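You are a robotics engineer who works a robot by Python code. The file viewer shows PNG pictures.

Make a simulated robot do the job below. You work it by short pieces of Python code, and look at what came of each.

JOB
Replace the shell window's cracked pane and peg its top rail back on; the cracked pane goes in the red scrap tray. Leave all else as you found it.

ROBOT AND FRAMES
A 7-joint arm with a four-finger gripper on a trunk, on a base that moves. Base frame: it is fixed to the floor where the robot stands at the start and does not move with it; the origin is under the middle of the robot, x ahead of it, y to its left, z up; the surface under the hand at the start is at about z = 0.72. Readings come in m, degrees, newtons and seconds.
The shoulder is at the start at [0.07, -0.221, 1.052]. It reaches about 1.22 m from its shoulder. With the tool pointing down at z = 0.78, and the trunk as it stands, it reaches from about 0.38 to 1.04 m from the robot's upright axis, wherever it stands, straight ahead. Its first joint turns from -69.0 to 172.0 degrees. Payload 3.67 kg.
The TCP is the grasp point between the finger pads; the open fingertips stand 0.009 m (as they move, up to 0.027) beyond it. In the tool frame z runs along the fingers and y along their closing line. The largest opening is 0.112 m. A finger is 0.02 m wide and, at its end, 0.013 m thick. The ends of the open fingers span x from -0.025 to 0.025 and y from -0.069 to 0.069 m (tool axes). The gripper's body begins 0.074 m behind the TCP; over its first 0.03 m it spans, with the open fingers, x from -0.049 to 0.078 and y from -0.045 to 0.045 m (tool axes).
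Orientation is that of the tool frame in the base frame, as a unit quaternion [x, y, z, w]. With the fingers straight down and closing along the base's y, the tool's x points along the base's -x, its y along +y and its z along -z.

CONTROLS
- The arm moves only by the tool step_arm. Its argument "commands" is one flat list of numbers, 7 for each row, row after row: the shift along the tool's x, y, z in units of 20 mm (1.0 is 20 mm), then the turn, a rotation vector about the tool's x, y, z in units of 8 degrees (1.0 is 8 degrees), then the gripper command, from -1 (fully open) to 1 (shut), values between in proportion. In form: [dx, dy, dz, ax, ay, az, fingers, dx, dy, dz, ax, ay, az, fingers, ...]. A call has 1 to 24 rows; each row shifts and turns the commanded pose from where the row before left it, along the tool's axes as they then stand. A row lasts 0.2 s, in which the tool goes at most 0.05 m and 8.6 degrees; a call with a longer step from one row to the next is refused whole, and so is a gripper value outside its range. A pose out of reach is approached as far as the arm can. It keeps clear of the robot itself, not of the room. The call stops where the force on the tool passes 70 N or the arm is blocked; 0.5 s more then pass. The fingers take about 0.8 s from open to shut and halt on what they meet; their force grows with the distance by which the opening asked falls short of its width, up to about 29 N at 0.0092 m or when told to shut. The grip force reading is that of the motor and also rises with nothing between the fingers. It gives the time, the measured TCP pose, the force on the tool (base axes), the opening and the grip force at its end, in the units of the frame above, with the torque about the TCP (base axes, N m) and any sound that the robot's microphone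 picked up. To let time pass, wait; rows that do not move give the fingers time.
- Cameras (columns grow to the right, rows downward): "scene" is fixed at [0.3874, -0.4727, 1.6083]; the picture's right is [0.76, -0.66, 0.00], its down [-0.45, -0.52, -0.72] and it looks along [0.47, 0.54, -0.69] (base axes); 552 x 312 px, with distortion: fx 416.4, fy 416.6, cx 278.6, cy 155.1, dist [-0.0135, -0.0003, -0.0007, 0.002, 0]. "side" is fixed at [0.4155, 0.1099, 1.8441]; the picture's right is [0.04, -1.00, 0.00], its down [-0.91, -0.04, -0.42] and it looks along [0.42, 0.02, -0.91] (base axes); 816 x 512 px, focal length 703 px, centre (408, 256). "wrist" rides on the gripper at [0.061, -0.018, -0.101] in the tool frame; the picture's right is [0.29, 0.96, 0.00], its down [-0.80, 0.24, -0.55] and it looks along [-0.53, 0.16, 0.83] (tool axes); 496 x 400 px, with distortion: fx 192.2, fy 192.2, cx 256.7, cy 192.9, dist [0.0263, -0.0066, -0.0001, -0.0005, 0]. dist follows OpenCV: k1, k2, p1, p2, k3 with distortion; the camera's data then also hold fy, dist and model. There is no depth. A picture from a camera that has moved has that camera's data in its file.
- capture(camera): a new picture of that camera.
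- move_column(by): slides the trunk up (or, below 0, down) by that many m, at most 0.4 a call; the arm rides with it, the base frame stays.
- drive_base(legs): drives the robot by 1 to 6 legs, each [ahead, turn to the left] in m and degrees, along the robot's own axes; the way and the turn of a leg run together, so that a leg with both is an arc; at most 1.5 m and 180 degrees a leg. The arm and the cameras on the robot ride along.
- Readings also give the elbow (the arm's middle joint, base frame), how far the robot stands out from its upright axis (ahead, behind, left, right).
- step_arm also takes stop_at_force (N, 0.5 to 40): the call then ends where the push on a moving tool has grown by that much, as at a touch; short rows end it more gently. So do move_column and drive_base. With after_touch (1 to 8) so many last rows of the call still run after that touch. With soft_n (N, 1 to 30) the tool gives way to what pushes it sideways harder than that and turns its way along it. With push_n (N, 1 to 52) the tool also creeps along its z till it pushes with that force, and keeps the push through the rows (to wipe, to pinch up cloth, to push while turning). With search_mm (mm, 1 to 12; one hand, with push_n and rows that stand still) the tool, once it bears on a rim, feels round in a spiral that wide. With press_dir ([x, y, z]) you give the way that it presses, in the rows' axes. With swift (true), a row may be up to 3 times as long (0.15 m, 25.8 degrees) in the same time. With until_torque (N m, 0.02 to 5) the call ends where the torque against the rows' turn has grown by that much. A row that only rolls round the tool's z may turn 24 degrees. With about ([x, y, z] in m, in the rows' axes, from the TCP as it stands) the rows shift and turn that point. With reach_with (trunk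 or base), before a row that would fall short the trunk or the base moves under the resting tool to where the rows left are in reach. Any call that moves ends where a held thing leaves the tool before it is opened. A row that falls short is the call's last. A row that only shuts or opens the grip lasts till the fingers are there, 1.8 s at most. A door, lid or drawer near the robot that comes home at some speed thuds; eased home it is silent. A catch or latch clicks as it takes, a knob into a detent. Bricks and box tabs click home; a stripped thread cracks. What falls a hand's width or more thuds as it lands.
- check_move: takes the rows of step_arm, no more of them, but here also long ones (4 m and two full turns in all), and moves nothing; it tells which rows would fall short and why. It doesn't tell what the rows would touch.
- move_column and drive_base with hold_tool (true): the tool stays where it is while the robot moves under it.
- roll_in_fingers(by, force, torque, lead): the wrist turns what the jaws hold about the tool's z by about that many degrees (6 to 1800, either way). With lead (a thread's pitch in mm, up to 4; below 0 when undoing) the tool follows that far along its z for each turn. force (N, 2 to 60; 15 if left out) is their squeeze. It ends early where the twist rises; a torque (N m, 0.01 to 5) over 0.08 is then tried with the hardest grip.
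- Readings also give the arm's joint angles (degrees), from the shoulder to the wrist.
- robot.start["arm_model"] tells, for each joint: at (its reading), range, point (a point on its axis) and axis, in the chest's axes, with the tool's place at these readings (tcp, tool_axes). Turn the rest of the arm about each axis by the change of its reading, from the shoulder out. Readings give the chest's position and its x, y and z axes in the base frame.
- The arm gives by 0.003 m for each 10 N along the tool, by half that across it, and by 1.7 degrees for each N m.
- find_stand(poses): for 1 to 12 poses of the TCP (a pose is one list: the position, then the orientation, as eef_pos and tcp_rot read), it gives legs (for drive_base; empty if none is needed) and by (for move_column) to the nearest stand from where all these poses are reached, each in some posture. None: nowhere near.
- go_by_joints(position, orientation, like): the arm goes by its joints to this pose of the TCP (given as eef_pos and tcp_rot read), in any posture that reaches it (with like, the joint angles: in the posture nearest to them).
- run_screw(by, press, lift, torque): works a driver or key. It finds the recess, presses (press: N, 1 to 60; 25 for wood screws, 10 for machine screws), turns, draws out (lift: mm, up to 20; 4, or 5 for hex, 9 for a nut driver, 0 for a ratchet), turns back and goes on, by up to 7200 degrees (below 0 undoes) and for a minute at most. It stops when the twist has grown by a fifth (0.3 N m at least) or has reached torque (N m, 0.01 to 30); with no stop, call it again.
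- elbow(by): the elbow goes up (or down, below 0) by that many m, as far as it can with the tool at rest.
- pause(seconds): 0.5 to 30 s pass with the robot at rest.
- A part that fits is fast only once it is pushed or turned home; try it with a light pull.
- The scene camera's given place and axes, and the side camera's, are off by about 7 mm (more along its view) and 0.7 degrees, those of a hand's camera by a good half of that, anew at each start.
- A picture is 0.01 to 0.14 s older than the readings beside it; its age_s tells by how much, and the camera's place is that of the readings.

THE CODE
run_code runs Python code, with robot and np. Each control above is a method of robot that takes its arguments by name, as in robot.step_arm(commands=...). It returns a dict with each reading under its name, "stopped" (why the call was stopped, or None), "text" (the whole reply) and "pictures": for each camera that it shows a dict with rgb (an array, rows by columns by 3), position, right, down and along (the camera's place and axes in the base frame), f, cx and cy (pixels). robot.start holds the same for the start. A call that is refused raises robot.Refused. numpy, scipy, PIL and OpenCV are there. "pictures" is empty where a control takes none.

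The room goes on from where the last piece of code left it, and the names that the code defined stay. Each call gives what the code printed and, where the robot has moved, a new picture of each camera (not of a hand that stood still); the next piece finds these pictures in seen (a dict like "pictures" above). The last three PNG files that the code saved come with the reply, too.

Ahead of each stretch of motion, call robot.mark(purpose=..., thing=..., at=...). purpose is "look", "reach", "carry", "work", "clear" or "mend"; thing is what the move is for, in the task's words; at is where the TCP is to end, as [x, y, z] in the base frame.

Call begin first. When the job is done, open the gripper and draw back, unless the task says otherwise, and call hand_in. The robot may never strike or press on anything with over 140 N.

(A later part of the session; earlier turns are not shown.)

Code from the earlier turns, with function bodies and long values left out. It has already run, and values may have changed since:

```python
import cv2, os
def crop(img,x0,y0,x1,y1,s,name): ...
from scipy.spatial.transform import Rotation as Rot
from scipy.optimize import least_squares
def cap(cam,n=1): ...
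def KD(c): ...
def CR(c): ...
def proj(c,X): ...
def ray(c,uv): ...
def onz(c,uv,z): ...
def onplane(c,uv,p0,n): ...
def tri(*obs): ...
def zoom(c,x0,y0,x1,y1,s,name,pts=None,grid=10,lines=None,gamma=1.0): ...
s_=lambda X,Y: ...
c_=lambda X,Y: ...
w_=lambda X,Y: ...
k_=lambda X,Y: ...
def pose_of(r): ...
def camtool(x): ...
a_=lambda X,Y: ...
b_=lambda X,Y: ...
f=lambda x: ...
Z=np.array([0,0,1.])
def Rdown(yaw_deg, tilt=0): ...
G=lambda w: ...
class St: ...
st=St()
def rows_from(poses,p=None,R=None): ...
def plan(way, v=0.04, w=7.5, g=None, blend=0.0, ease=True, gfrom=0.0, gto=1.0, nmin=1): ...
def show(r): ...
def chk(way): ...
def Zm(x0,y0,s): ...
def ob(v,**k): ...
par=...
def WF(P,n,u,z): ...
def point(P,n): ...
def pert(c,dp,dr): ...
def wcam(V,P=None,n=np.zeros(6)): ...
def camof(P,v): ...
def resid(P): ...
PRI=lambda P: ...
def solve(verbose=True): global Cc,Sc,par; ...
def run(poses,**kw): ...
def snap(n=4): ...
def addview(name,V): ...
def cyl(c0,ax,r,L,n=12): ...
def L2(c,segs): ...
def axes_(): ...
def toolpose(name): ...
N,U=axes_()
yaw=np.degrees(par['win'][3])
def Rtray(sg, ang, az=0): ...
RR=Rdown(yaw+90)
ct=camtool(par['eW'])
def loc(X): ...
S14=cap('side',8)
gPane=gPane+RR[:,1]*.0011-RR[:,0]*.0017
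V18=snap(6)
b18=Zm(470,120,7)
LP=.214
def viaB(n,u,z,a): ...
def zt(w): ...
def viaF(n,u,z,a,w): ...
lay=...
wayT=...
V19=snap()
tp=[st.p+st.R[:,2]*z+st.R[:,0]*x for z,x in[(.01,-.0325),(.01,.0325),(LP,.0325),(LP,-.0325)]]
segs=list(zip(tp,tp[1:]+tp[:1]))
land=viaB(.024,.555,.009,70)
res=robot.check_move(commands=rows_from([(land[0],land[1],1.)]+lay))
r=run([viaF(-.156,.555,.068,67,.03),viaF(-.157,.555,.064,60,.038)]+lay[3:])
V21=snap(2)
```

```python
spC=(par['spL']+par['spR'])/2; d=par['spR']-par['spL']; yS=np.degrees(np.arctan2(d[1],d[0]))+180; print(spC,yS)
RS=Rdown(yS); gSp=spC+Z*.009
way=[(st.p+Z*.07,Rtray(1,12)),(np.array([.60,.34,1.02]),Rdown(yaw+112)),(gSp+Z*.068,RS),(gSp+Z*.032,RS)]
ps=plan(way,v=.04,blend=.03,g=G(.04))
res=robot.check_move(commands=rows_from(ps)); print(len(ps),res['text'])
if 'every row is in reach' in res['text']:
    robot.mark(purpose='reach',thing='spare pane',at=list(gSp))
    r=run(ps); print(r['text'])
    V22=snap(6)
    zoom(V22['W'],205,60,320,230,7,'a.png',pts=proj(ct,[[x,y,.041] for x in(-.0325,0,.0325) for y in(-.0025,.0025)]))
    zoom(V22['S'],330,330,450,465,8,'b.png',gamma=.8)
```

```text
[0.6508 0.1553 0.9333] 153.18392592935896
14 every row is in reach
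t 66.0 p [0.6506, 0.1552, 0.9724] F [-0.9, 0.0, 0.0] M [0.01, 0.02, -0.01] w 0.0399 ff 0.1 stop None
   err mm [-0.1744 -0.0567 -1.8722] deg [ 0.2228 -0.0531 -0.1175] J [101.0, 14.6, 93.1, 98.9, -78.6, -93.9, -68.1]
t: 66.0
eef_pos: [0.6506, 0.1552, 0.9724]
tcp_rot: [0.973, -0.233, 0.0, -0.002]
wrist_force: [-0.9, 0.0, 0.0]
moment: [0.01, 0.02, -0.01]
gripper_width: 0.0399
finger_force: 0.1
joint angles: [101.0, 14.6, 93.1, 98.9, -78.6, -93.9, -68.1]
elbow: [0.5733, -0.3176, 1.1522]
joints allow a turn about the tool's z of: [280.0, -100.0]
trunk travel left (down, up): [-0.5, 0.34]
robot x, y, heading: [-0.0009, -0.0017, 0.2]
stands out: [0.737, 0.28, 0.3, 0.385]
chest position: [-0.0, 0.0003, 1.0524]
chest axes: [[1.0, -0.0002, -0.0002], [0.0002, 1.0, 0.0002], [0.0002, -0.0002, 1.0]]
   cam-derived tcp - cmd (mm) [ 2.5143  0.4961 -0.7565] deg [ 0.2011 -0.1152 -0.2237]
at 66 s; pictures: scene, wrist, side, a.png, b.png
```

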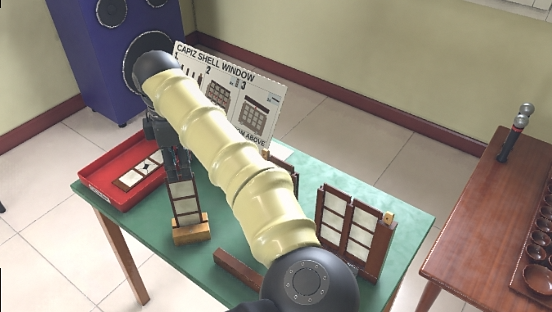

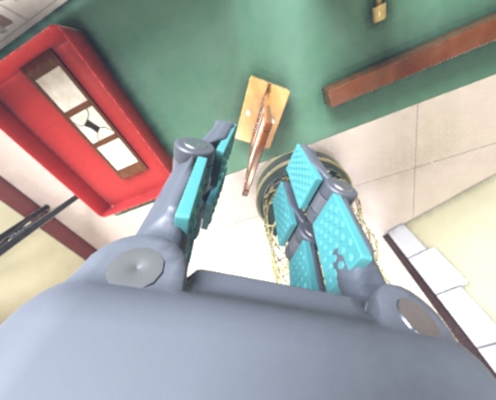

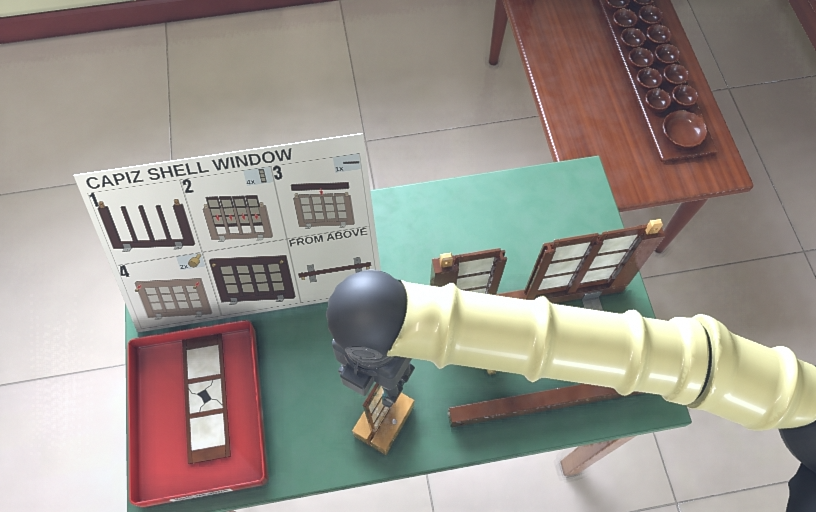

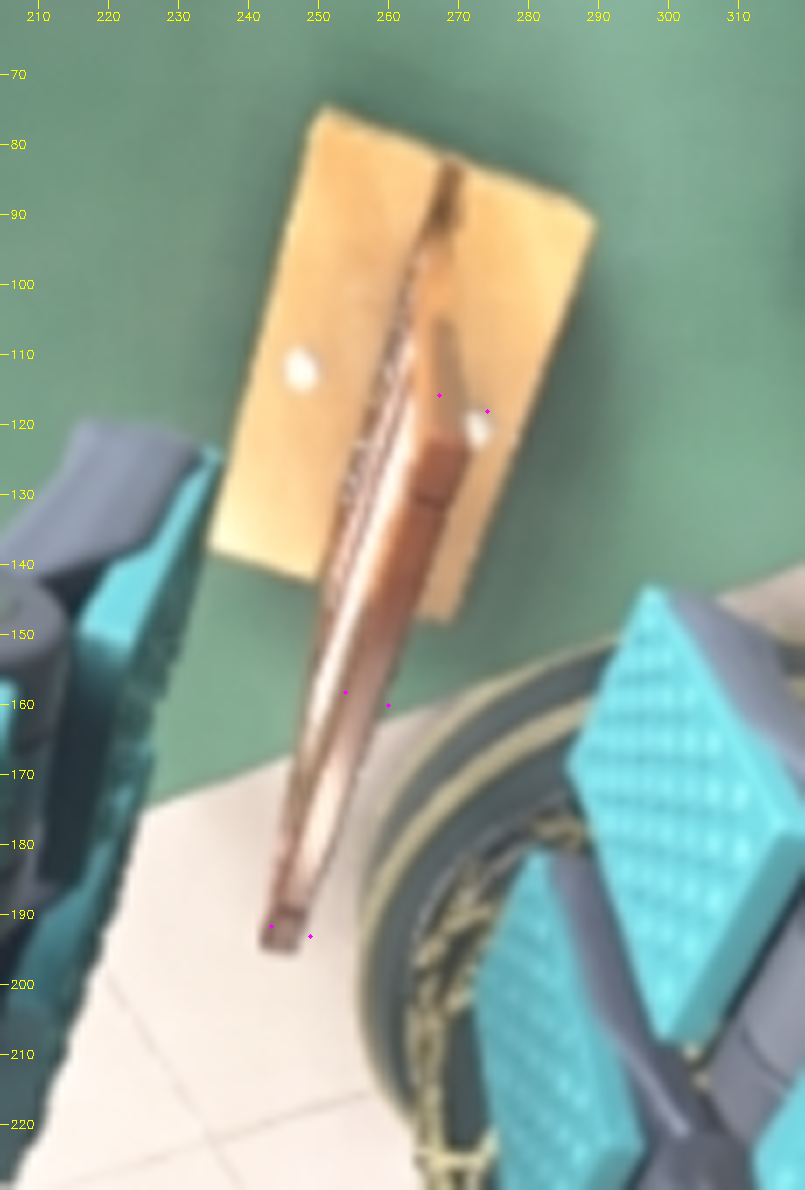

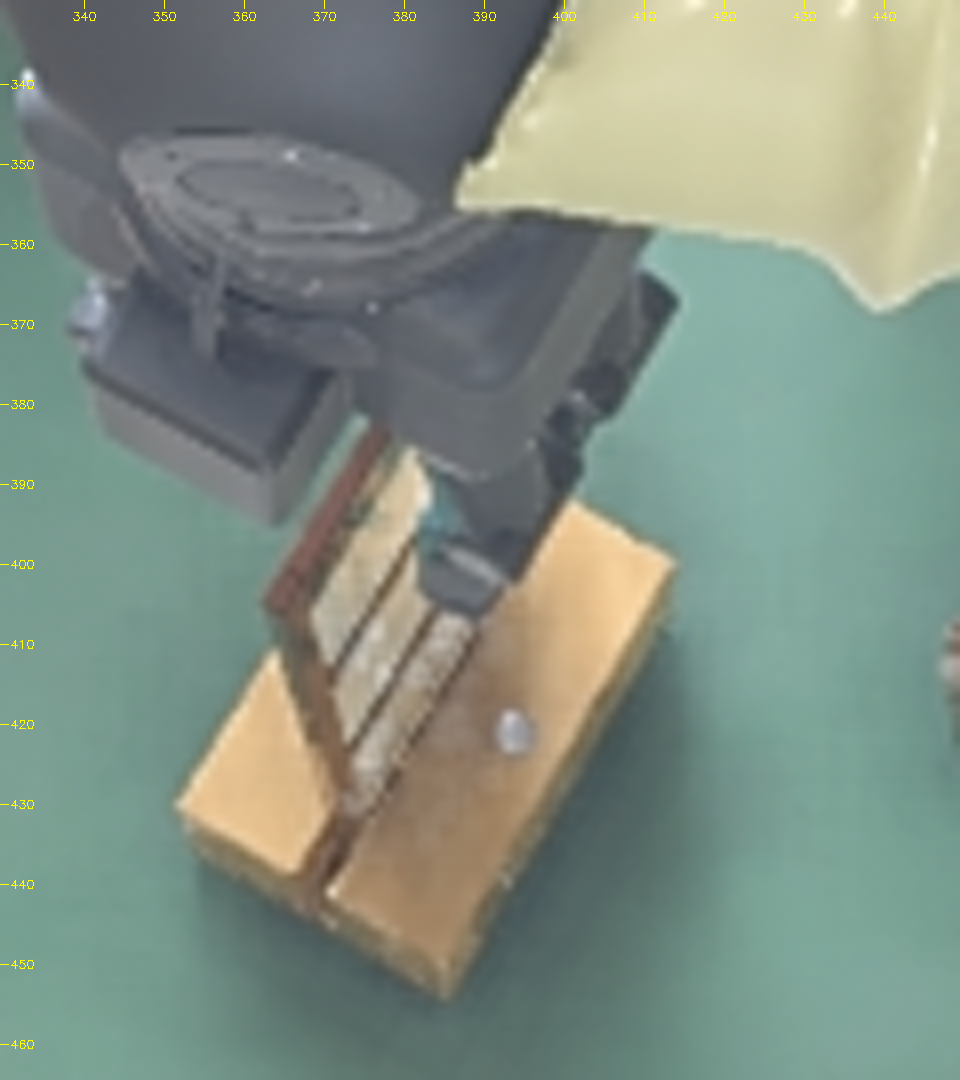

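```python
a22=Zm(205,60,7)
for z in(.038,.040,.042):
    A=onz(ct,a22(447,443),z);B=onz(ct,a22(278,951),z); print(z,A,B,np.linalg.norm(A-B),(A+B)/2,np.degrees(np.arctan2(A[1]-B[1],A[0]-B[0])))
zs=st.p[2]-.001-.7595
for nm,q in dict(slot=(452,163),c1=(324,104),c2=(597,219),c3=(208,547),c4=(447,622),s1=(301,370),s2=(479,428)).items(): print(nm,onz(ct,a22(*q),zs))
# the cracked pane as it was seen from the same height
a15=Zm(230,90,10); print(onz(ct,a15(410,300),.039),onz(ct,a15(170,1070),.039))
```

```text
0.038 [ 0.0291 -0.0006  0.038 ] [-0.0338 -0.0011  0.038 ] 0.06294137989009933 [-0.0023 -0.0009  0.038 ] 0.3975318770427536
0.04 [ 0.0287 -0.0004  0.04  ] [-0.0352 -0.0008  0.04  ] 0.06386691764348221 [-0.0032 -0.0006  0.04  ] 0.397531877042754
0.042 [ 0.0283 -0.0001  0.042 ] [-0.0365 -0.0006  0.042 ] 0.06479245539686508 [-0.0041 -0.0004  0.042 ] 0.39753187704275433
slot [0.042  0.0042 0.2138]
c1 [ 0.0441 -0.0231  0.2138]
c2 [0.0412 0.0357 0.2138]
c3 [-0.0477 -0.0252  0.2138]
c4 [-0.0486  0.034   0.2138]
s1 [-0.0041 -0.0146  0.2138]
s2 [-0.0042  0.0264  0.2138]
[0.0314 0.0002 0.039 ] [-0.0351  0.0013  0.039 ]
at 66 s; pictures: none, as the robot has not moved
```

```python
a18=Zm(225,60,11); a20=Zm(200,20,5)
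print('held pane lower corner',onz(ct,a18(432,335),.214),onz(ct,a20(326,350),.214))
RS2=RS@Rot.from_euler('z',.7,degrees=True).as_matrix()
gSp2=gSp+RS[:,0]*(-.0034)+RS[:,1]*.0040
r=run(plan([(gSp2+Z*.016,RS2),(gSp2,RS2)],v=.015,g=G(.024),blend=.005))
r=run([(gSp2,RS2,G(.016)),(gSp2,RS2,G(.009))]+[(gSp2,RS2,1.)]*3); print(r.get('mean force'))
V23=snap(4)
zoom(V23['W'],225,60,305,160,11,'a.png')
```

```text
held pane lower corner [ 0.0314 -0.0002  0.214 ] [0.0323 0.0009 0.214 ]
t 67.2 p [0.6474, 0.1549, 0.9404] F [-0.7, -0.7, -0.8] M [-0.01, -0.01, -0.01] w 0.0241 ff 0.1 stop None
   err mm [ 1.4644  1.6793 -1.8722] deg [ 0.084  -0.1385  0.1103] J [99.6, 15.1, 91.4, 100.6, -80.3, -92.0, -66.7]
t 69.0 p [0.647, 0.1551, 0.9409] F [0.3, -0.2, -0.6] M [-0.02, -0.01, -0.02] w 0.0051 ff 27.3 stop None
   err mm [ 1.0644  1.8793 -1.3722] deg [ 0.1113 -0.0272  0.1103] J [99.7, 15.1, 91.4, 100.5, -80.2, -92.0, -66.7]
[-0.18, -0.03, 0.05]
   cam-derived tcp - cmd (mm) [ 1.6653  1.2632 -0.4116] deg [ 0.1613 -0.0682  0.0169]
at 69 s; pictures: scene, wrist, side, a.png
```

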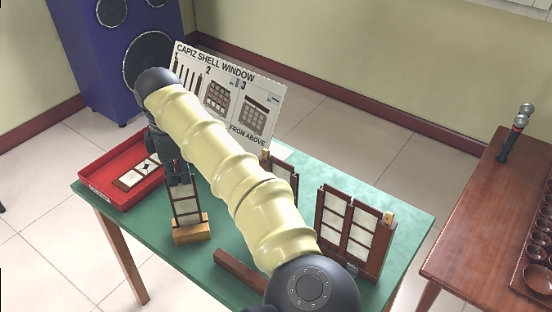

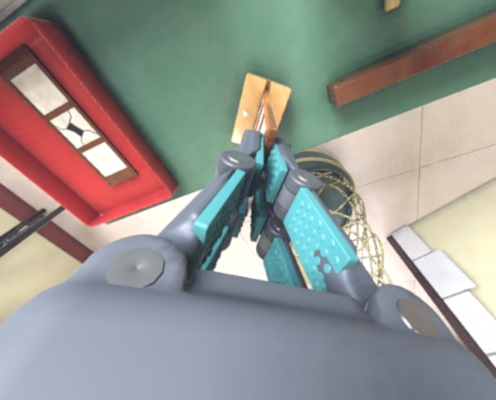

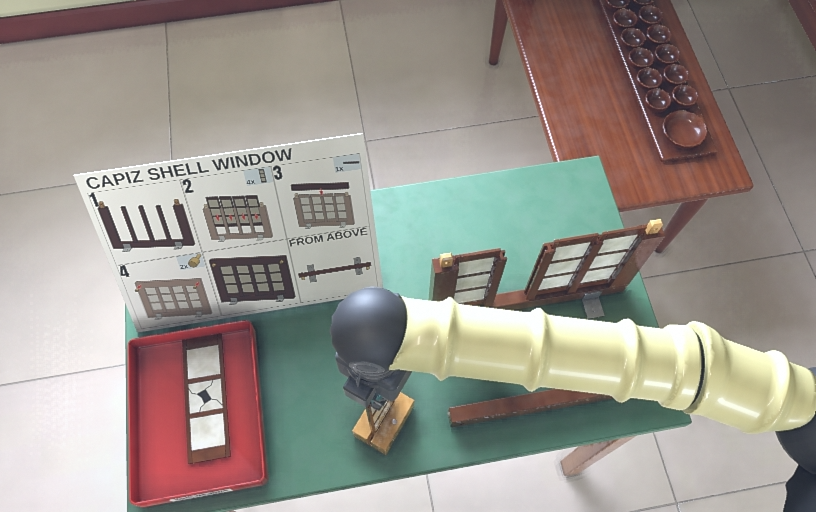

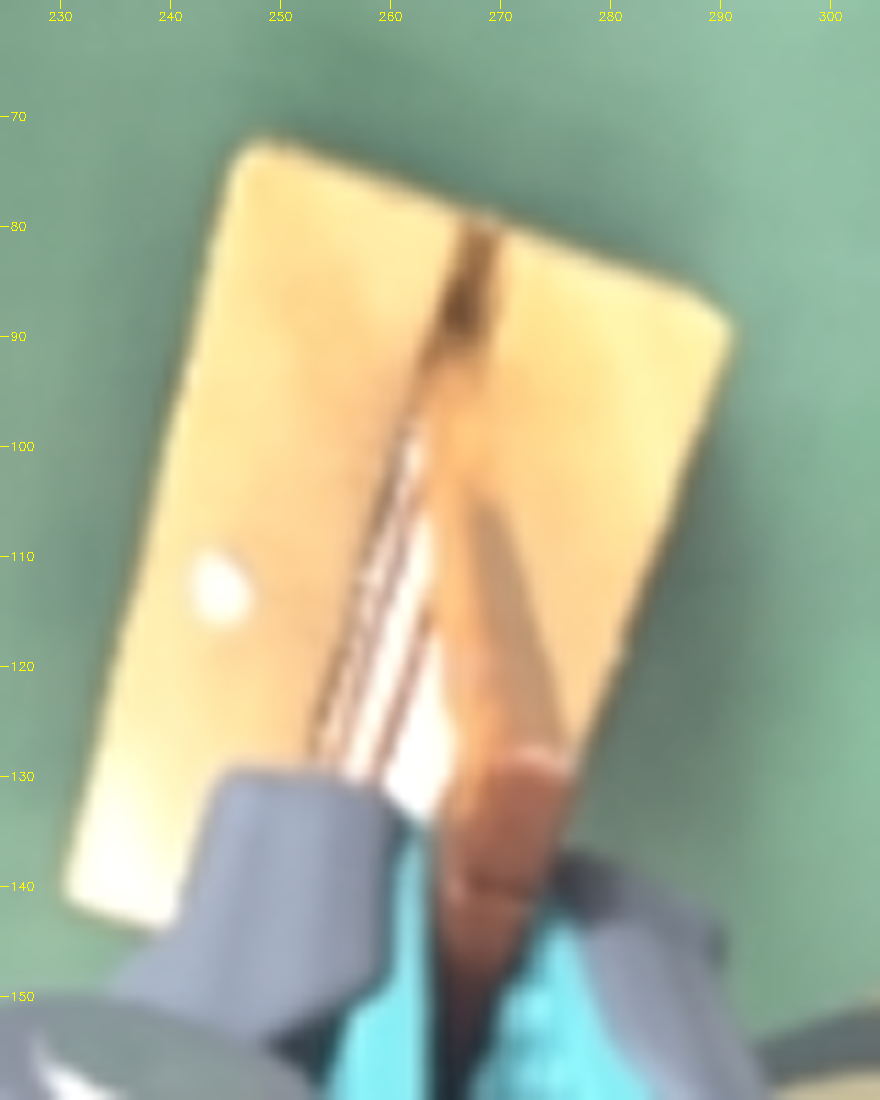

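```python
over=gPane+Z*.198
robot.mark(purpose='carry',thing='spare pane: to the empty grooves of the window',at=list(over))
r=run(plan([(gSp2+Z*.04,RS2)],v=.005,ease=False),stop_at_force=10)
if not r['stopped']:
    way=[(WF(par,-.13,.24,.37),Rdown(yaw+130)),(WF(par,-.06,.07,.47),Rdown(yaw+96)),(gPane+Z*.228,RR),(over,RR)]
    ps=plan(way,v=.032,blend=.02)
    print([np.round(loc(p+R[:,2]*LP),3).tolist() for p,R,g in ps])
    res=robot.check_move(commands=rows_from(ps)); print(len(ps),res['text'])
    if 'every row is in reach' in res['text']:
        r=run(ps); print(r['elbow'])
        V24=snap(8)
        zoom(V24['W'],225,60,305,160,11,'a.png')
        zoom(V24['S'],470,120,620,290,7,'b.png',gamma=.8)
        zoom(V24['C'],250,60,390,230,7,'c.png',gamma=.8)
```

```text
t 71.0 p [0.646, 0.1532, 0.9814] F [0.4, 0.7, -0.3] M [0.0, 0.01, -0.01] w 0.0051 ff 26.7 stop None
   err mm [ 0.0644 -0.0207 -0.8722] deg [ 0.1113 -0.0272  0.1103] J [101.6, 14.9, 93.6, 99.4, -78.0, -94.4, -67.2]
[[-0.147, 0.273, 0.063], [-0.142, 0.262, 0.092], [-0.137, 0.252, 0.121], [-0.131, 0.241, 0.149], [-0.122, 0.219, 0.168], [-0.111, 0.194, 0.183], [-0.101, 0.169, 0.198], [-0.09, 0.143, 0.213], [-0.08, 0.118, 0.228], [-0.069, 0.092, 0.243], [-0.054, 0.07, 0.254], [-0.028, 0.055, 0.256], [-0.001, 0.043, 0.256], [0.01, 0.038, 0.236], [0.01, 0.038, 0.227]]
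15 every row is in reach
t 74.5 p [0.8551, -0.0452, 1.1593] F [-0.8, -0.4, -0.4] M [0.0, 0.01, -0.01] w 0.0051 ff 27.4 stop None
   err mm [ 1.8445  2.2388 -1.439 ] deg [-0.0892  0.0719 -0.2691] J [118.5, 20.6, 79.7, 68.6, -65.3, -99.9, -54.3]
[0.5117, -0.3725, 1.2859]
   cam-derived tcp - cmd (mm) [ 2.0912 -0.0191 -1.3145] deg [ 0.053  -0.0516 -0.244 ]
at 74 s; pictures: scene, wrist, side, a.png, b.png, c.png
```

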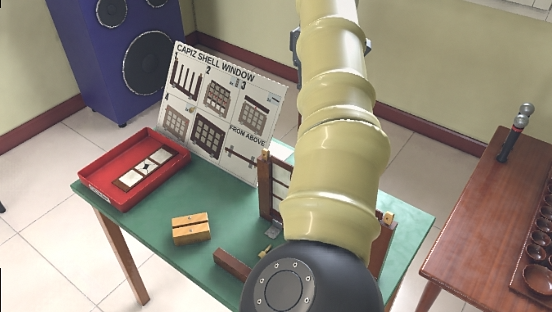

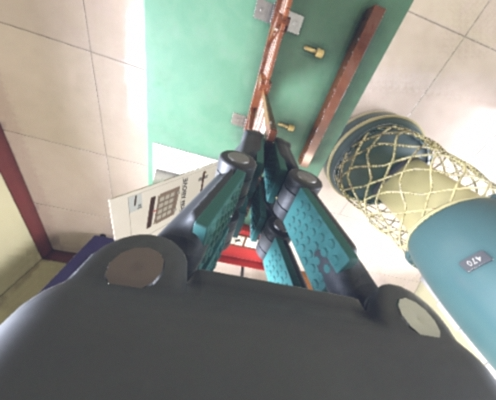

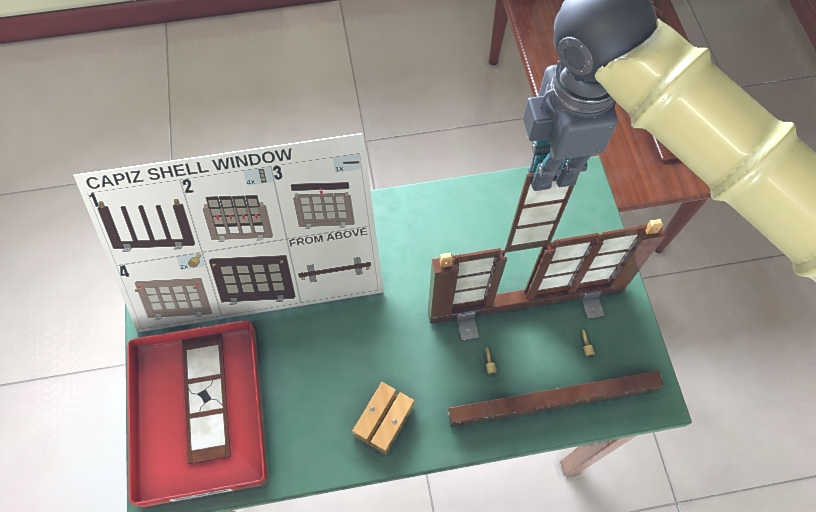

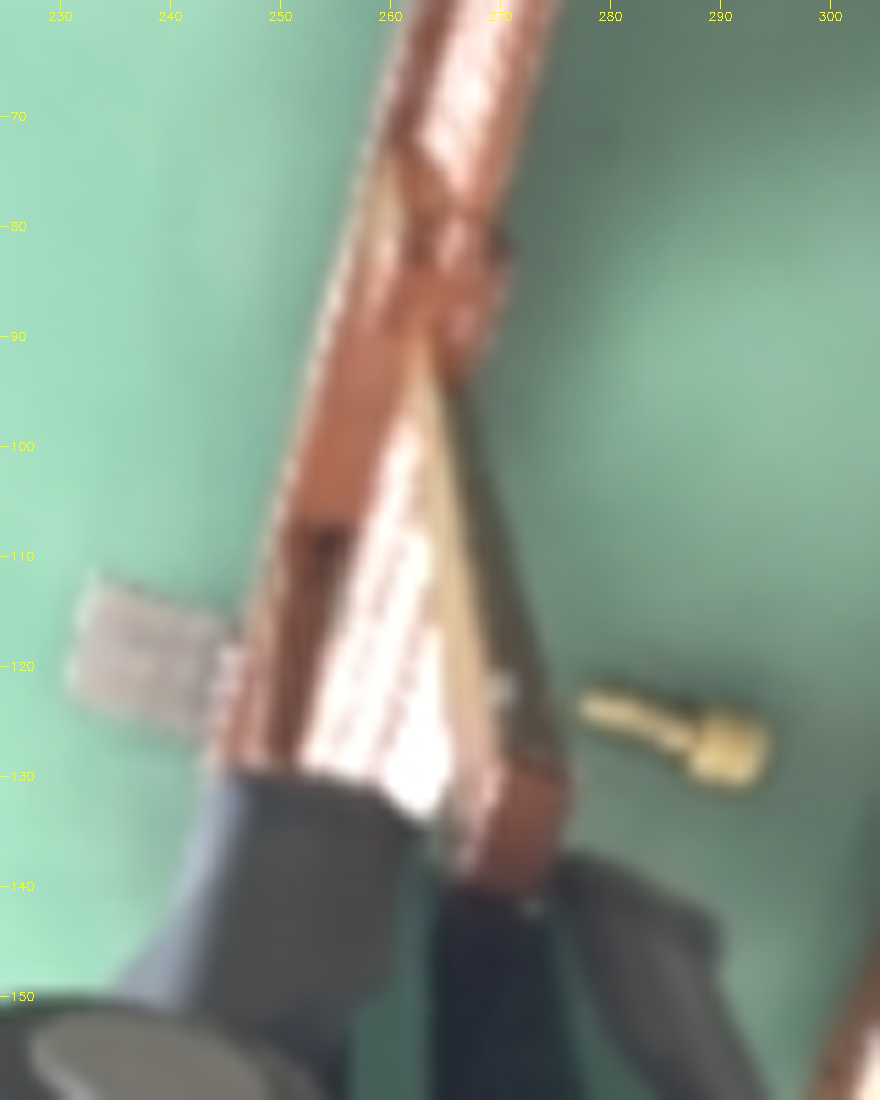

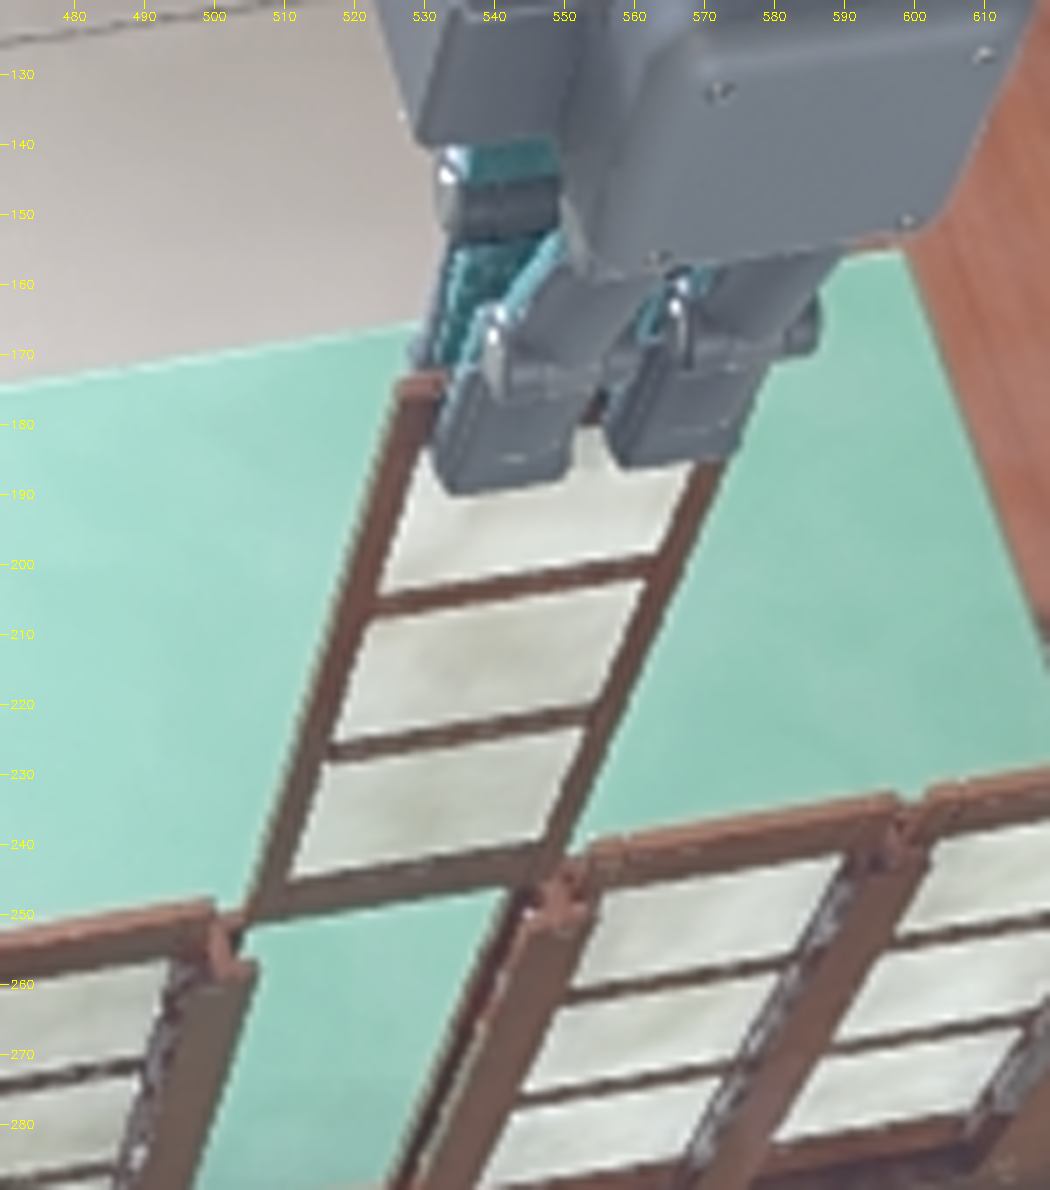

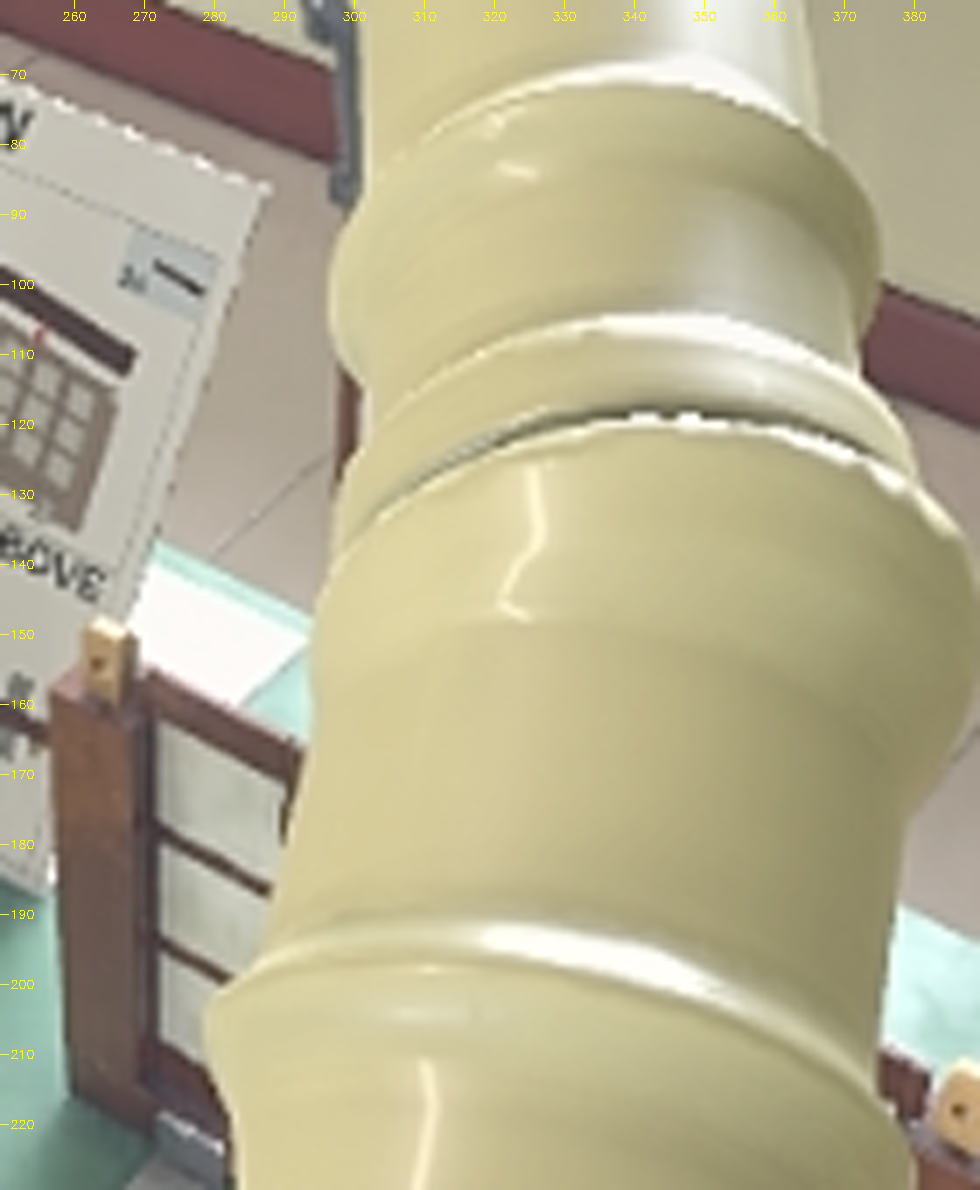

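```python
from scipy.ndimage import map_coordinates, gaussian_filter
def match(A,B,pts,rng=3):
    # shift of B against A over the pixel set pts (u,v)
    A=A['rgbf'];B=B['rgbf']; u,v=pts.T
    a=np.stack([map_coordinates(gaussian_filter(A[...,k],.6),[v,u],order=1) for k in range(3)],1); Bg=[gaussian_filter(B[...,k],.6) for k in range(3)]
    def f(s):
        b=np.stack([map_coordinates(Bg[k],[v+s[1],u+s[0]],order=3,prefilter=False) for k in range(3)],1)
        return ((a-a.mean(0))/a.std(0)-(b-b.mean(0))/b.std(0)).ravel()
    best=min(([i,j] for i in np.arange(-rng,rng+.1,1) for j in np.arange(-rng,rng+.1,1)),key=lambda s:np.sum(f(s)**2))
    s=least_squares(f,np.array(best)+.01,diff_step=None,loss='soft_l1',f_scale=.3); return s.x,np.sqrt(np.mean(s.fun**2))
def poly(P):
    m=np.zeros((600,900),np.uint8); cv2.fillPoly(m,[np.round(np.array(P)).astype(np.int32)],1); v,u=np.nonzero(m); return np.c_[u,v].astype(float)
print('pane low',match(V18['S'],V24['S'],poly([b18(280,790),b18(600,760),b18(545,850),b18(490,905),b18(270,935),b18(240,890)])))
print('pane mid',match(V18['S'],V24['S'],poly([b18(345,520),b18(700,490),b18(660,590),b18(320,625)])))
print('hand',match(V18['S'],V24['S'],poly([b18(470,300),b18(800,280),b18(720,440),b18(450,480)])))
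print('wrist pane low',match(V18['W'],V24['W'],poly([a18(400,380),a18(480,380),a18(520,560),a18(370,520)])))
print('wrist window',match(V18['W'],V24['W'],poly([a18(380,20),a18(580,20),a18(530,270),a18(320,270)])))
B=WF(par,.0105,.036,.225); J=np.array([proj(Sc,B+d*.001)[0]-proj(Sc,B)[0] for d in(N,U,Z)]).T; print('side px/mm (N,U,Z)',J)
c=wcam(V24); B=WF(par,.0105,.004,.225); print('wrist px/mm',np.array([proj(c,B+d*.001)[0]-proj(c,B)[0] for d in(N,U,Z)]).T)
```

```text
pane low (array([0.7475, 0.0754]), np.float64(0.15831579900916115))
pane mid (array([ 0.852 , -0.2087]), np.float64(0.19789281751468385))
hand (array([ 0.2884, -0.8204]), np.float64(0.27620904196368773))
wrist pane low (array([ 0.7984, -0.6117]), np.float64(0.07233587898367846))
wrist window (array([0.0709, 0.4161]), np.float64(0.21488442824220175))
side px/mm (N,U,Z) [[-0.171  -0.6771  0.1096]
 [-0.6191  0.1091 -0.3013]]
wrist px/mm [[-0.666  -0.2172  0.0212]
 [-0.2296  0.7662  0.077 ]]
at 74 s; pictures: none, as the robot has not moved
```

```python
gNew=gPane+N*.0008+U*.0012
robot.mark(purpose='work',thing='spare pane: slide it down the grooves',at=list(gNew))
r=run(plan([(gNew+Z*.193,RR),(gNew+Z*.168,RR)],v=.0022,ease=False),stop_at_force=2.5)
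V25=snap(4)
zoom(V25['W'],225,60,305,160,9,'a.png')
zoom(V25['S'],470,150,620,300,7,'b.png',gamma=.8)
```

```text
t 77.8 p [0.8528, -0.0456, 1.1301] F [0.4, -0.6, -0.3] M [-0.02, 0.0, 0.01] w 0.0051 ff 27.1 stop None
   err mm [-0.9838  0.4969 -0.639 ] deg [-0.0892  0.072  -0.1801] J [116.9, 21.5, 79.4, 71.0, -66.4, -97.9, -53.2]
   cam-derived tcp - cmd (mm) [ 2.4648 -0.2099 -2.4528] deg [-0.102  -0.0273 -0.2905]
at 78 s; pictures: scene, wrist, side, a.png, b.png
```

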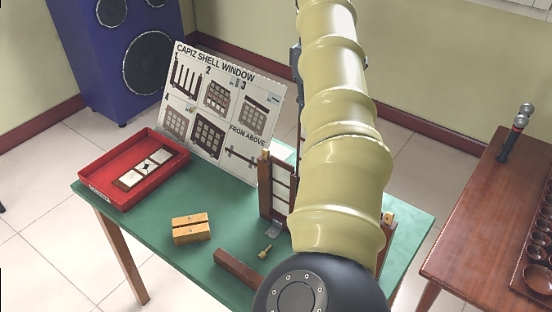

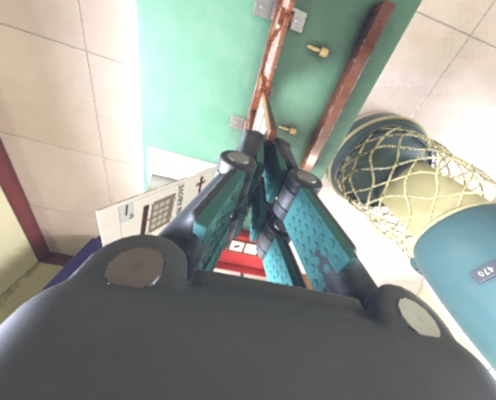

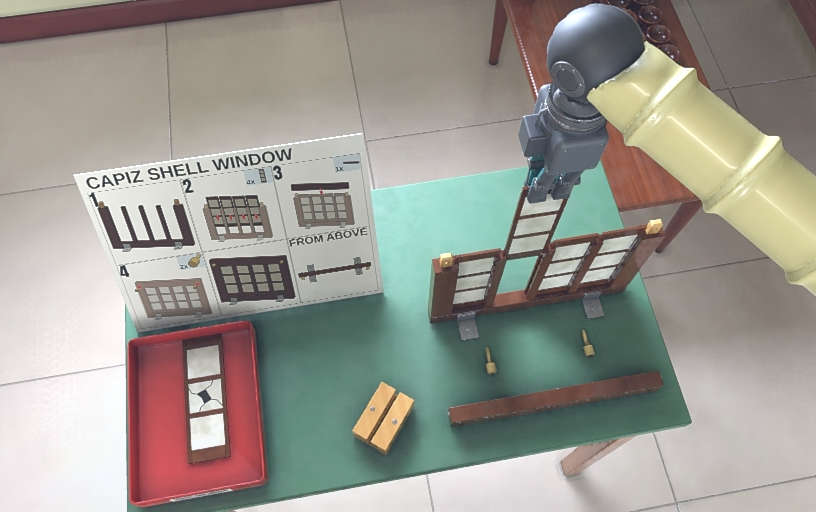

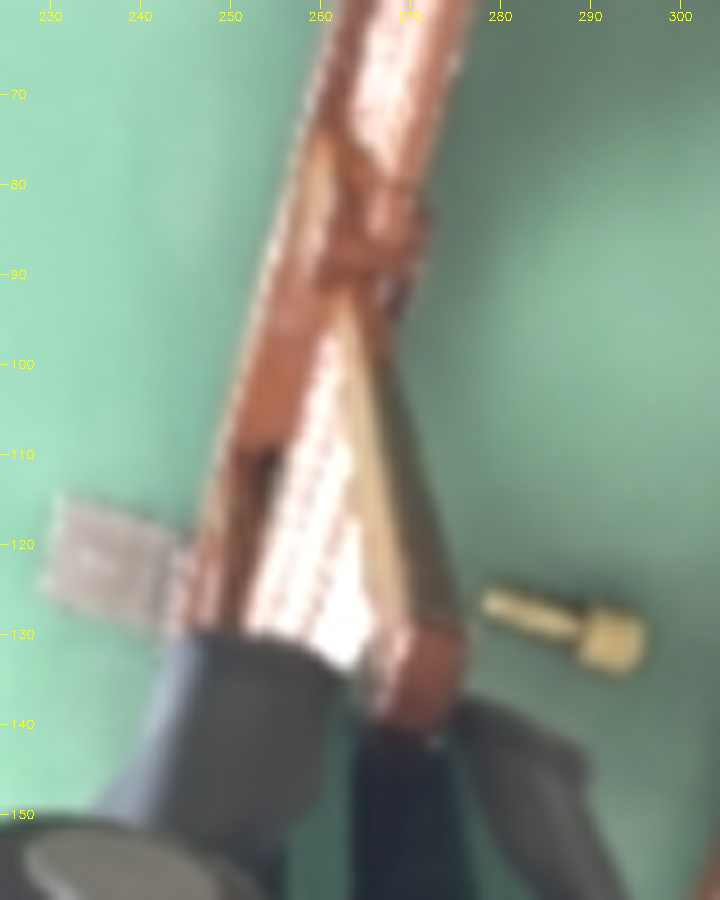

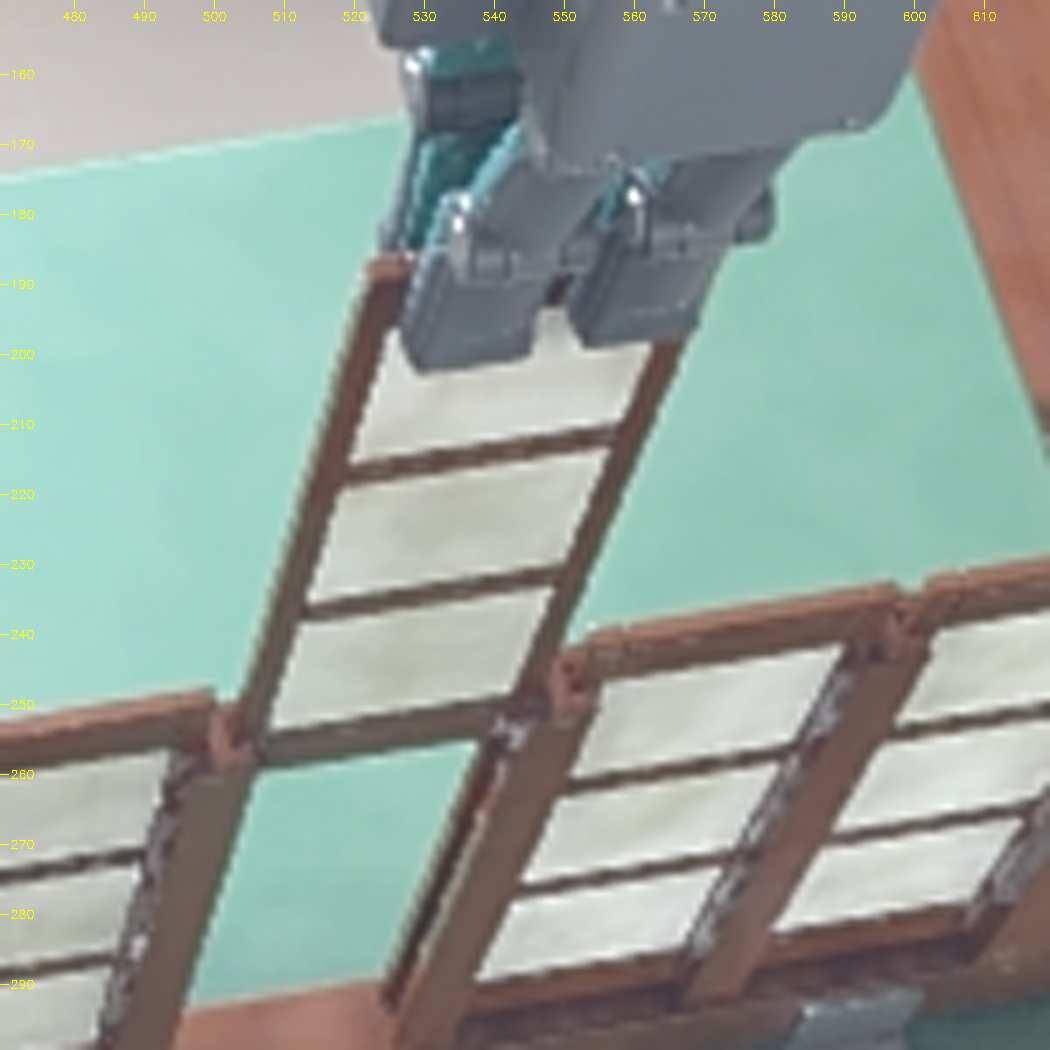

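```python
gNew=gNew-N*.0003+U*.0003
r=run(plan([(gNew+Z*.008,RR)],v=.008,ease=False),stop_at_force=6)
if not r['stopped']:
    r=run(plan([(gNew-Z*.004,RR)],v=.001,ease=False),stop_at_force=2.5)
print(loc(st.mp),loc(gPane))
V26=snap(4)
zoom(V26['W'],215,80,310,260,7,'a.png')
zoom(V26['S'],470,200,590,320,9,'b.png',gamma=.8)
```

```text
t 84.5 p [0.8528, -0.0461, 0.9682] F [-0.4, -3.3, 1.2] M [-0.06, 0.04, 0.03] w 0.0051 ff 27.5 stop None
   err mm [-0.6272 -0.233  -2.539 ] deg [-0.0892  0.072  -0.1801] J [109.6, 24.3, 74.7, 79.7, -71.3, -86.8, -49.6]
t 85.8 p [0.8529, -0.0453, 0.9675] F [-1.1, -0.2, -1.4] M [0.03, 0.05, 0.04] w 0.0051 ff 27.2 stop stopped in row 4: the force on the tool changed by as much as was asked; the commanded pose now lies on the row's line, as far along as the tool got
   err mm [-0.5272  0.567   8.761 ] deg [-0.0892  0.072  -0.1801] J [108.9, 24.6, 75.6, 79.8, -72.1, -87.2, -49.4]
[0.0102 0.0399 0.2478] [0.0101 0.0377 0.243 ]
   cam-derived tcp - cmd (mm) [ 2.4911  0.1029 -0.0061] deg [ 0.0487 -0.0093 -0.1116]
at 86 s; pictures: scene, wrist, side, a.png, b.png
```

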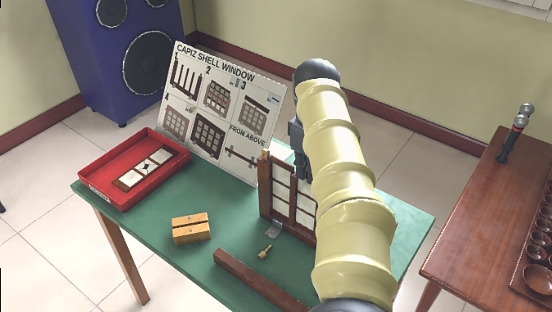

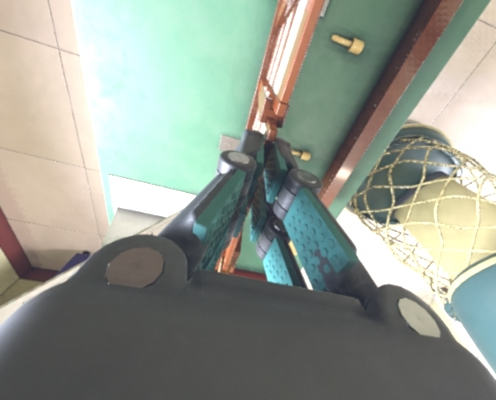

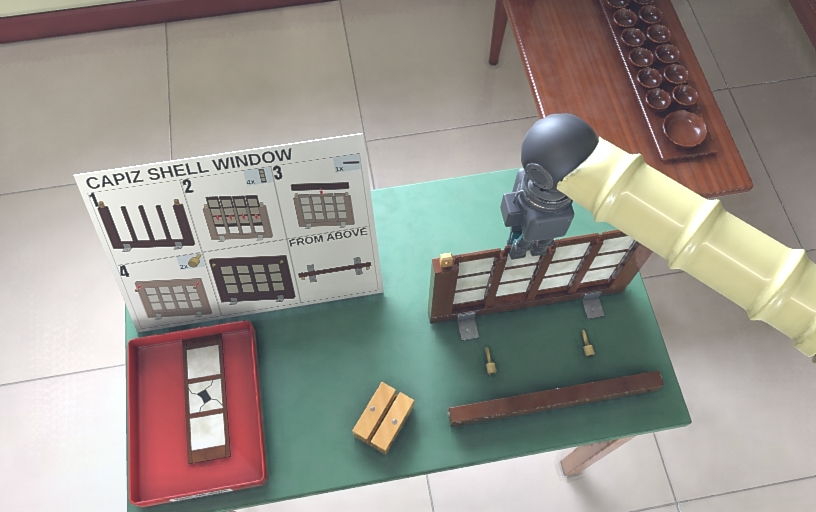

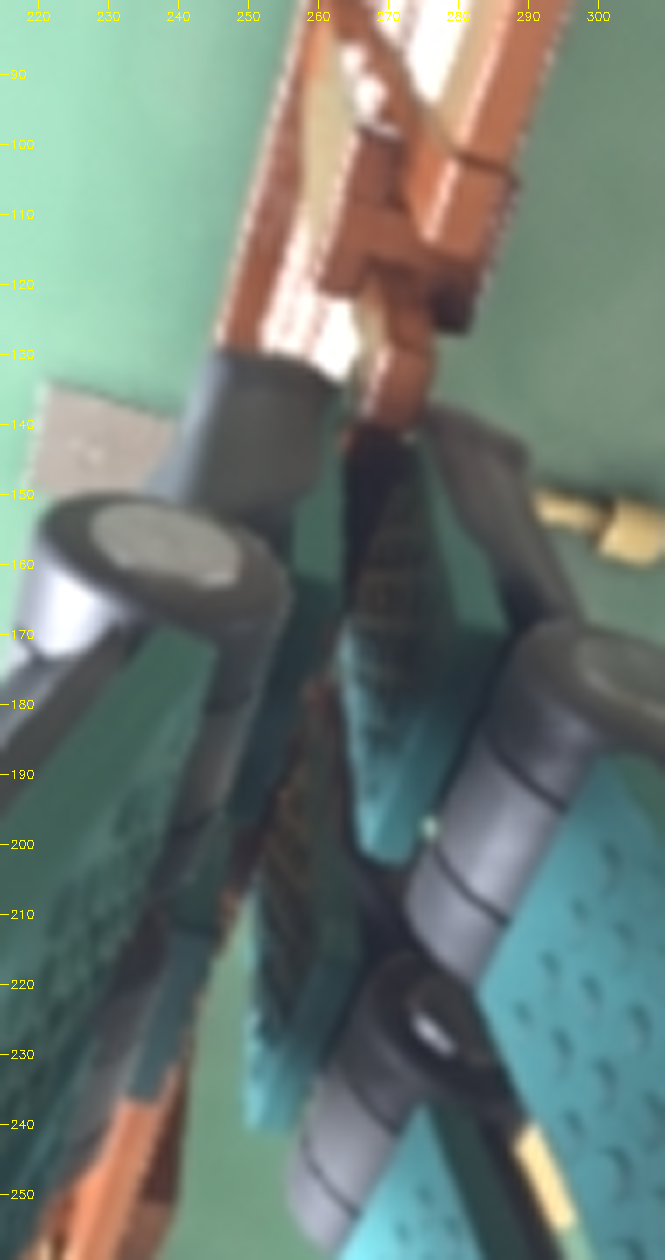

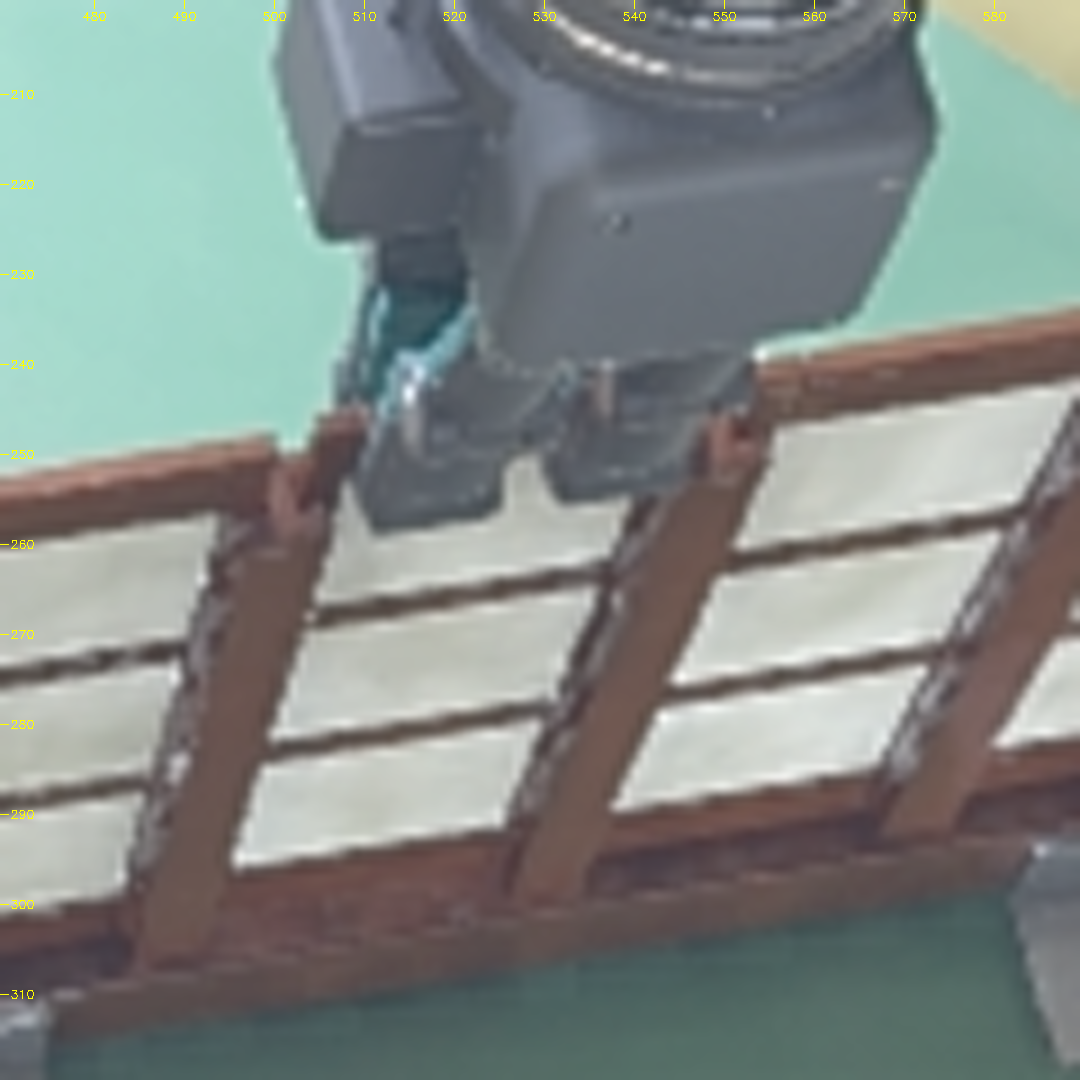

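```python
st.p=np.r_[gNew[:2],.9682]; st.R=RR.copy()
gNew=gNew-U*.0010-N*.0002
r=run(plan([(gNew+Z*.004,RR),(gNew-Z*.004,RR)],v=.001,ease=False),stop_at_force=4)
print(loc(st.mp),loc(gPane))
V27=snap(4)
zoom(V27['S'],470,200,590,320,9,'b.png',gamma=.8)
reg=poly([(505,268),(533,263),(526,292),(497,297)])
print('against the old pane, bars',match(S14,V27['S'],poly([(501,279),(528,275),(524,297),(495,301)])))
```

```text
t 87.8 p [0.8534, -0.0464, 0.9634] F [-1.7, 0.7, 0.9] M [0.03, 0.03, 0.01] w 0.0051 ff 28.0 stop stopped in row 8: the force on the tool changed by as much as was asked; the commanded pose now lies on the row's line, as far along as the tool got
   err mm [-0.043   0.4867  4.661 ] deg [-0.0172  0.1612 -0.1801] J [108.8, 24.7, 75.4, 79.9, -72.0, -86.8, -49.5]
[0.0105 0.0387 0.2437] [0.0101 0.0377 0.243 ]
   cam-derived tcp - cmd (mm) [ 1.5261 -0.8325 -1.0508] deg [ 0.0161 -0.0671 -0.1013]
against the old pane, bars (array([ 0.4701, -0.081 ]), np.float64(0.28239596646285753))
at 88 s; pictures: scene, wrist, side, b.png
```

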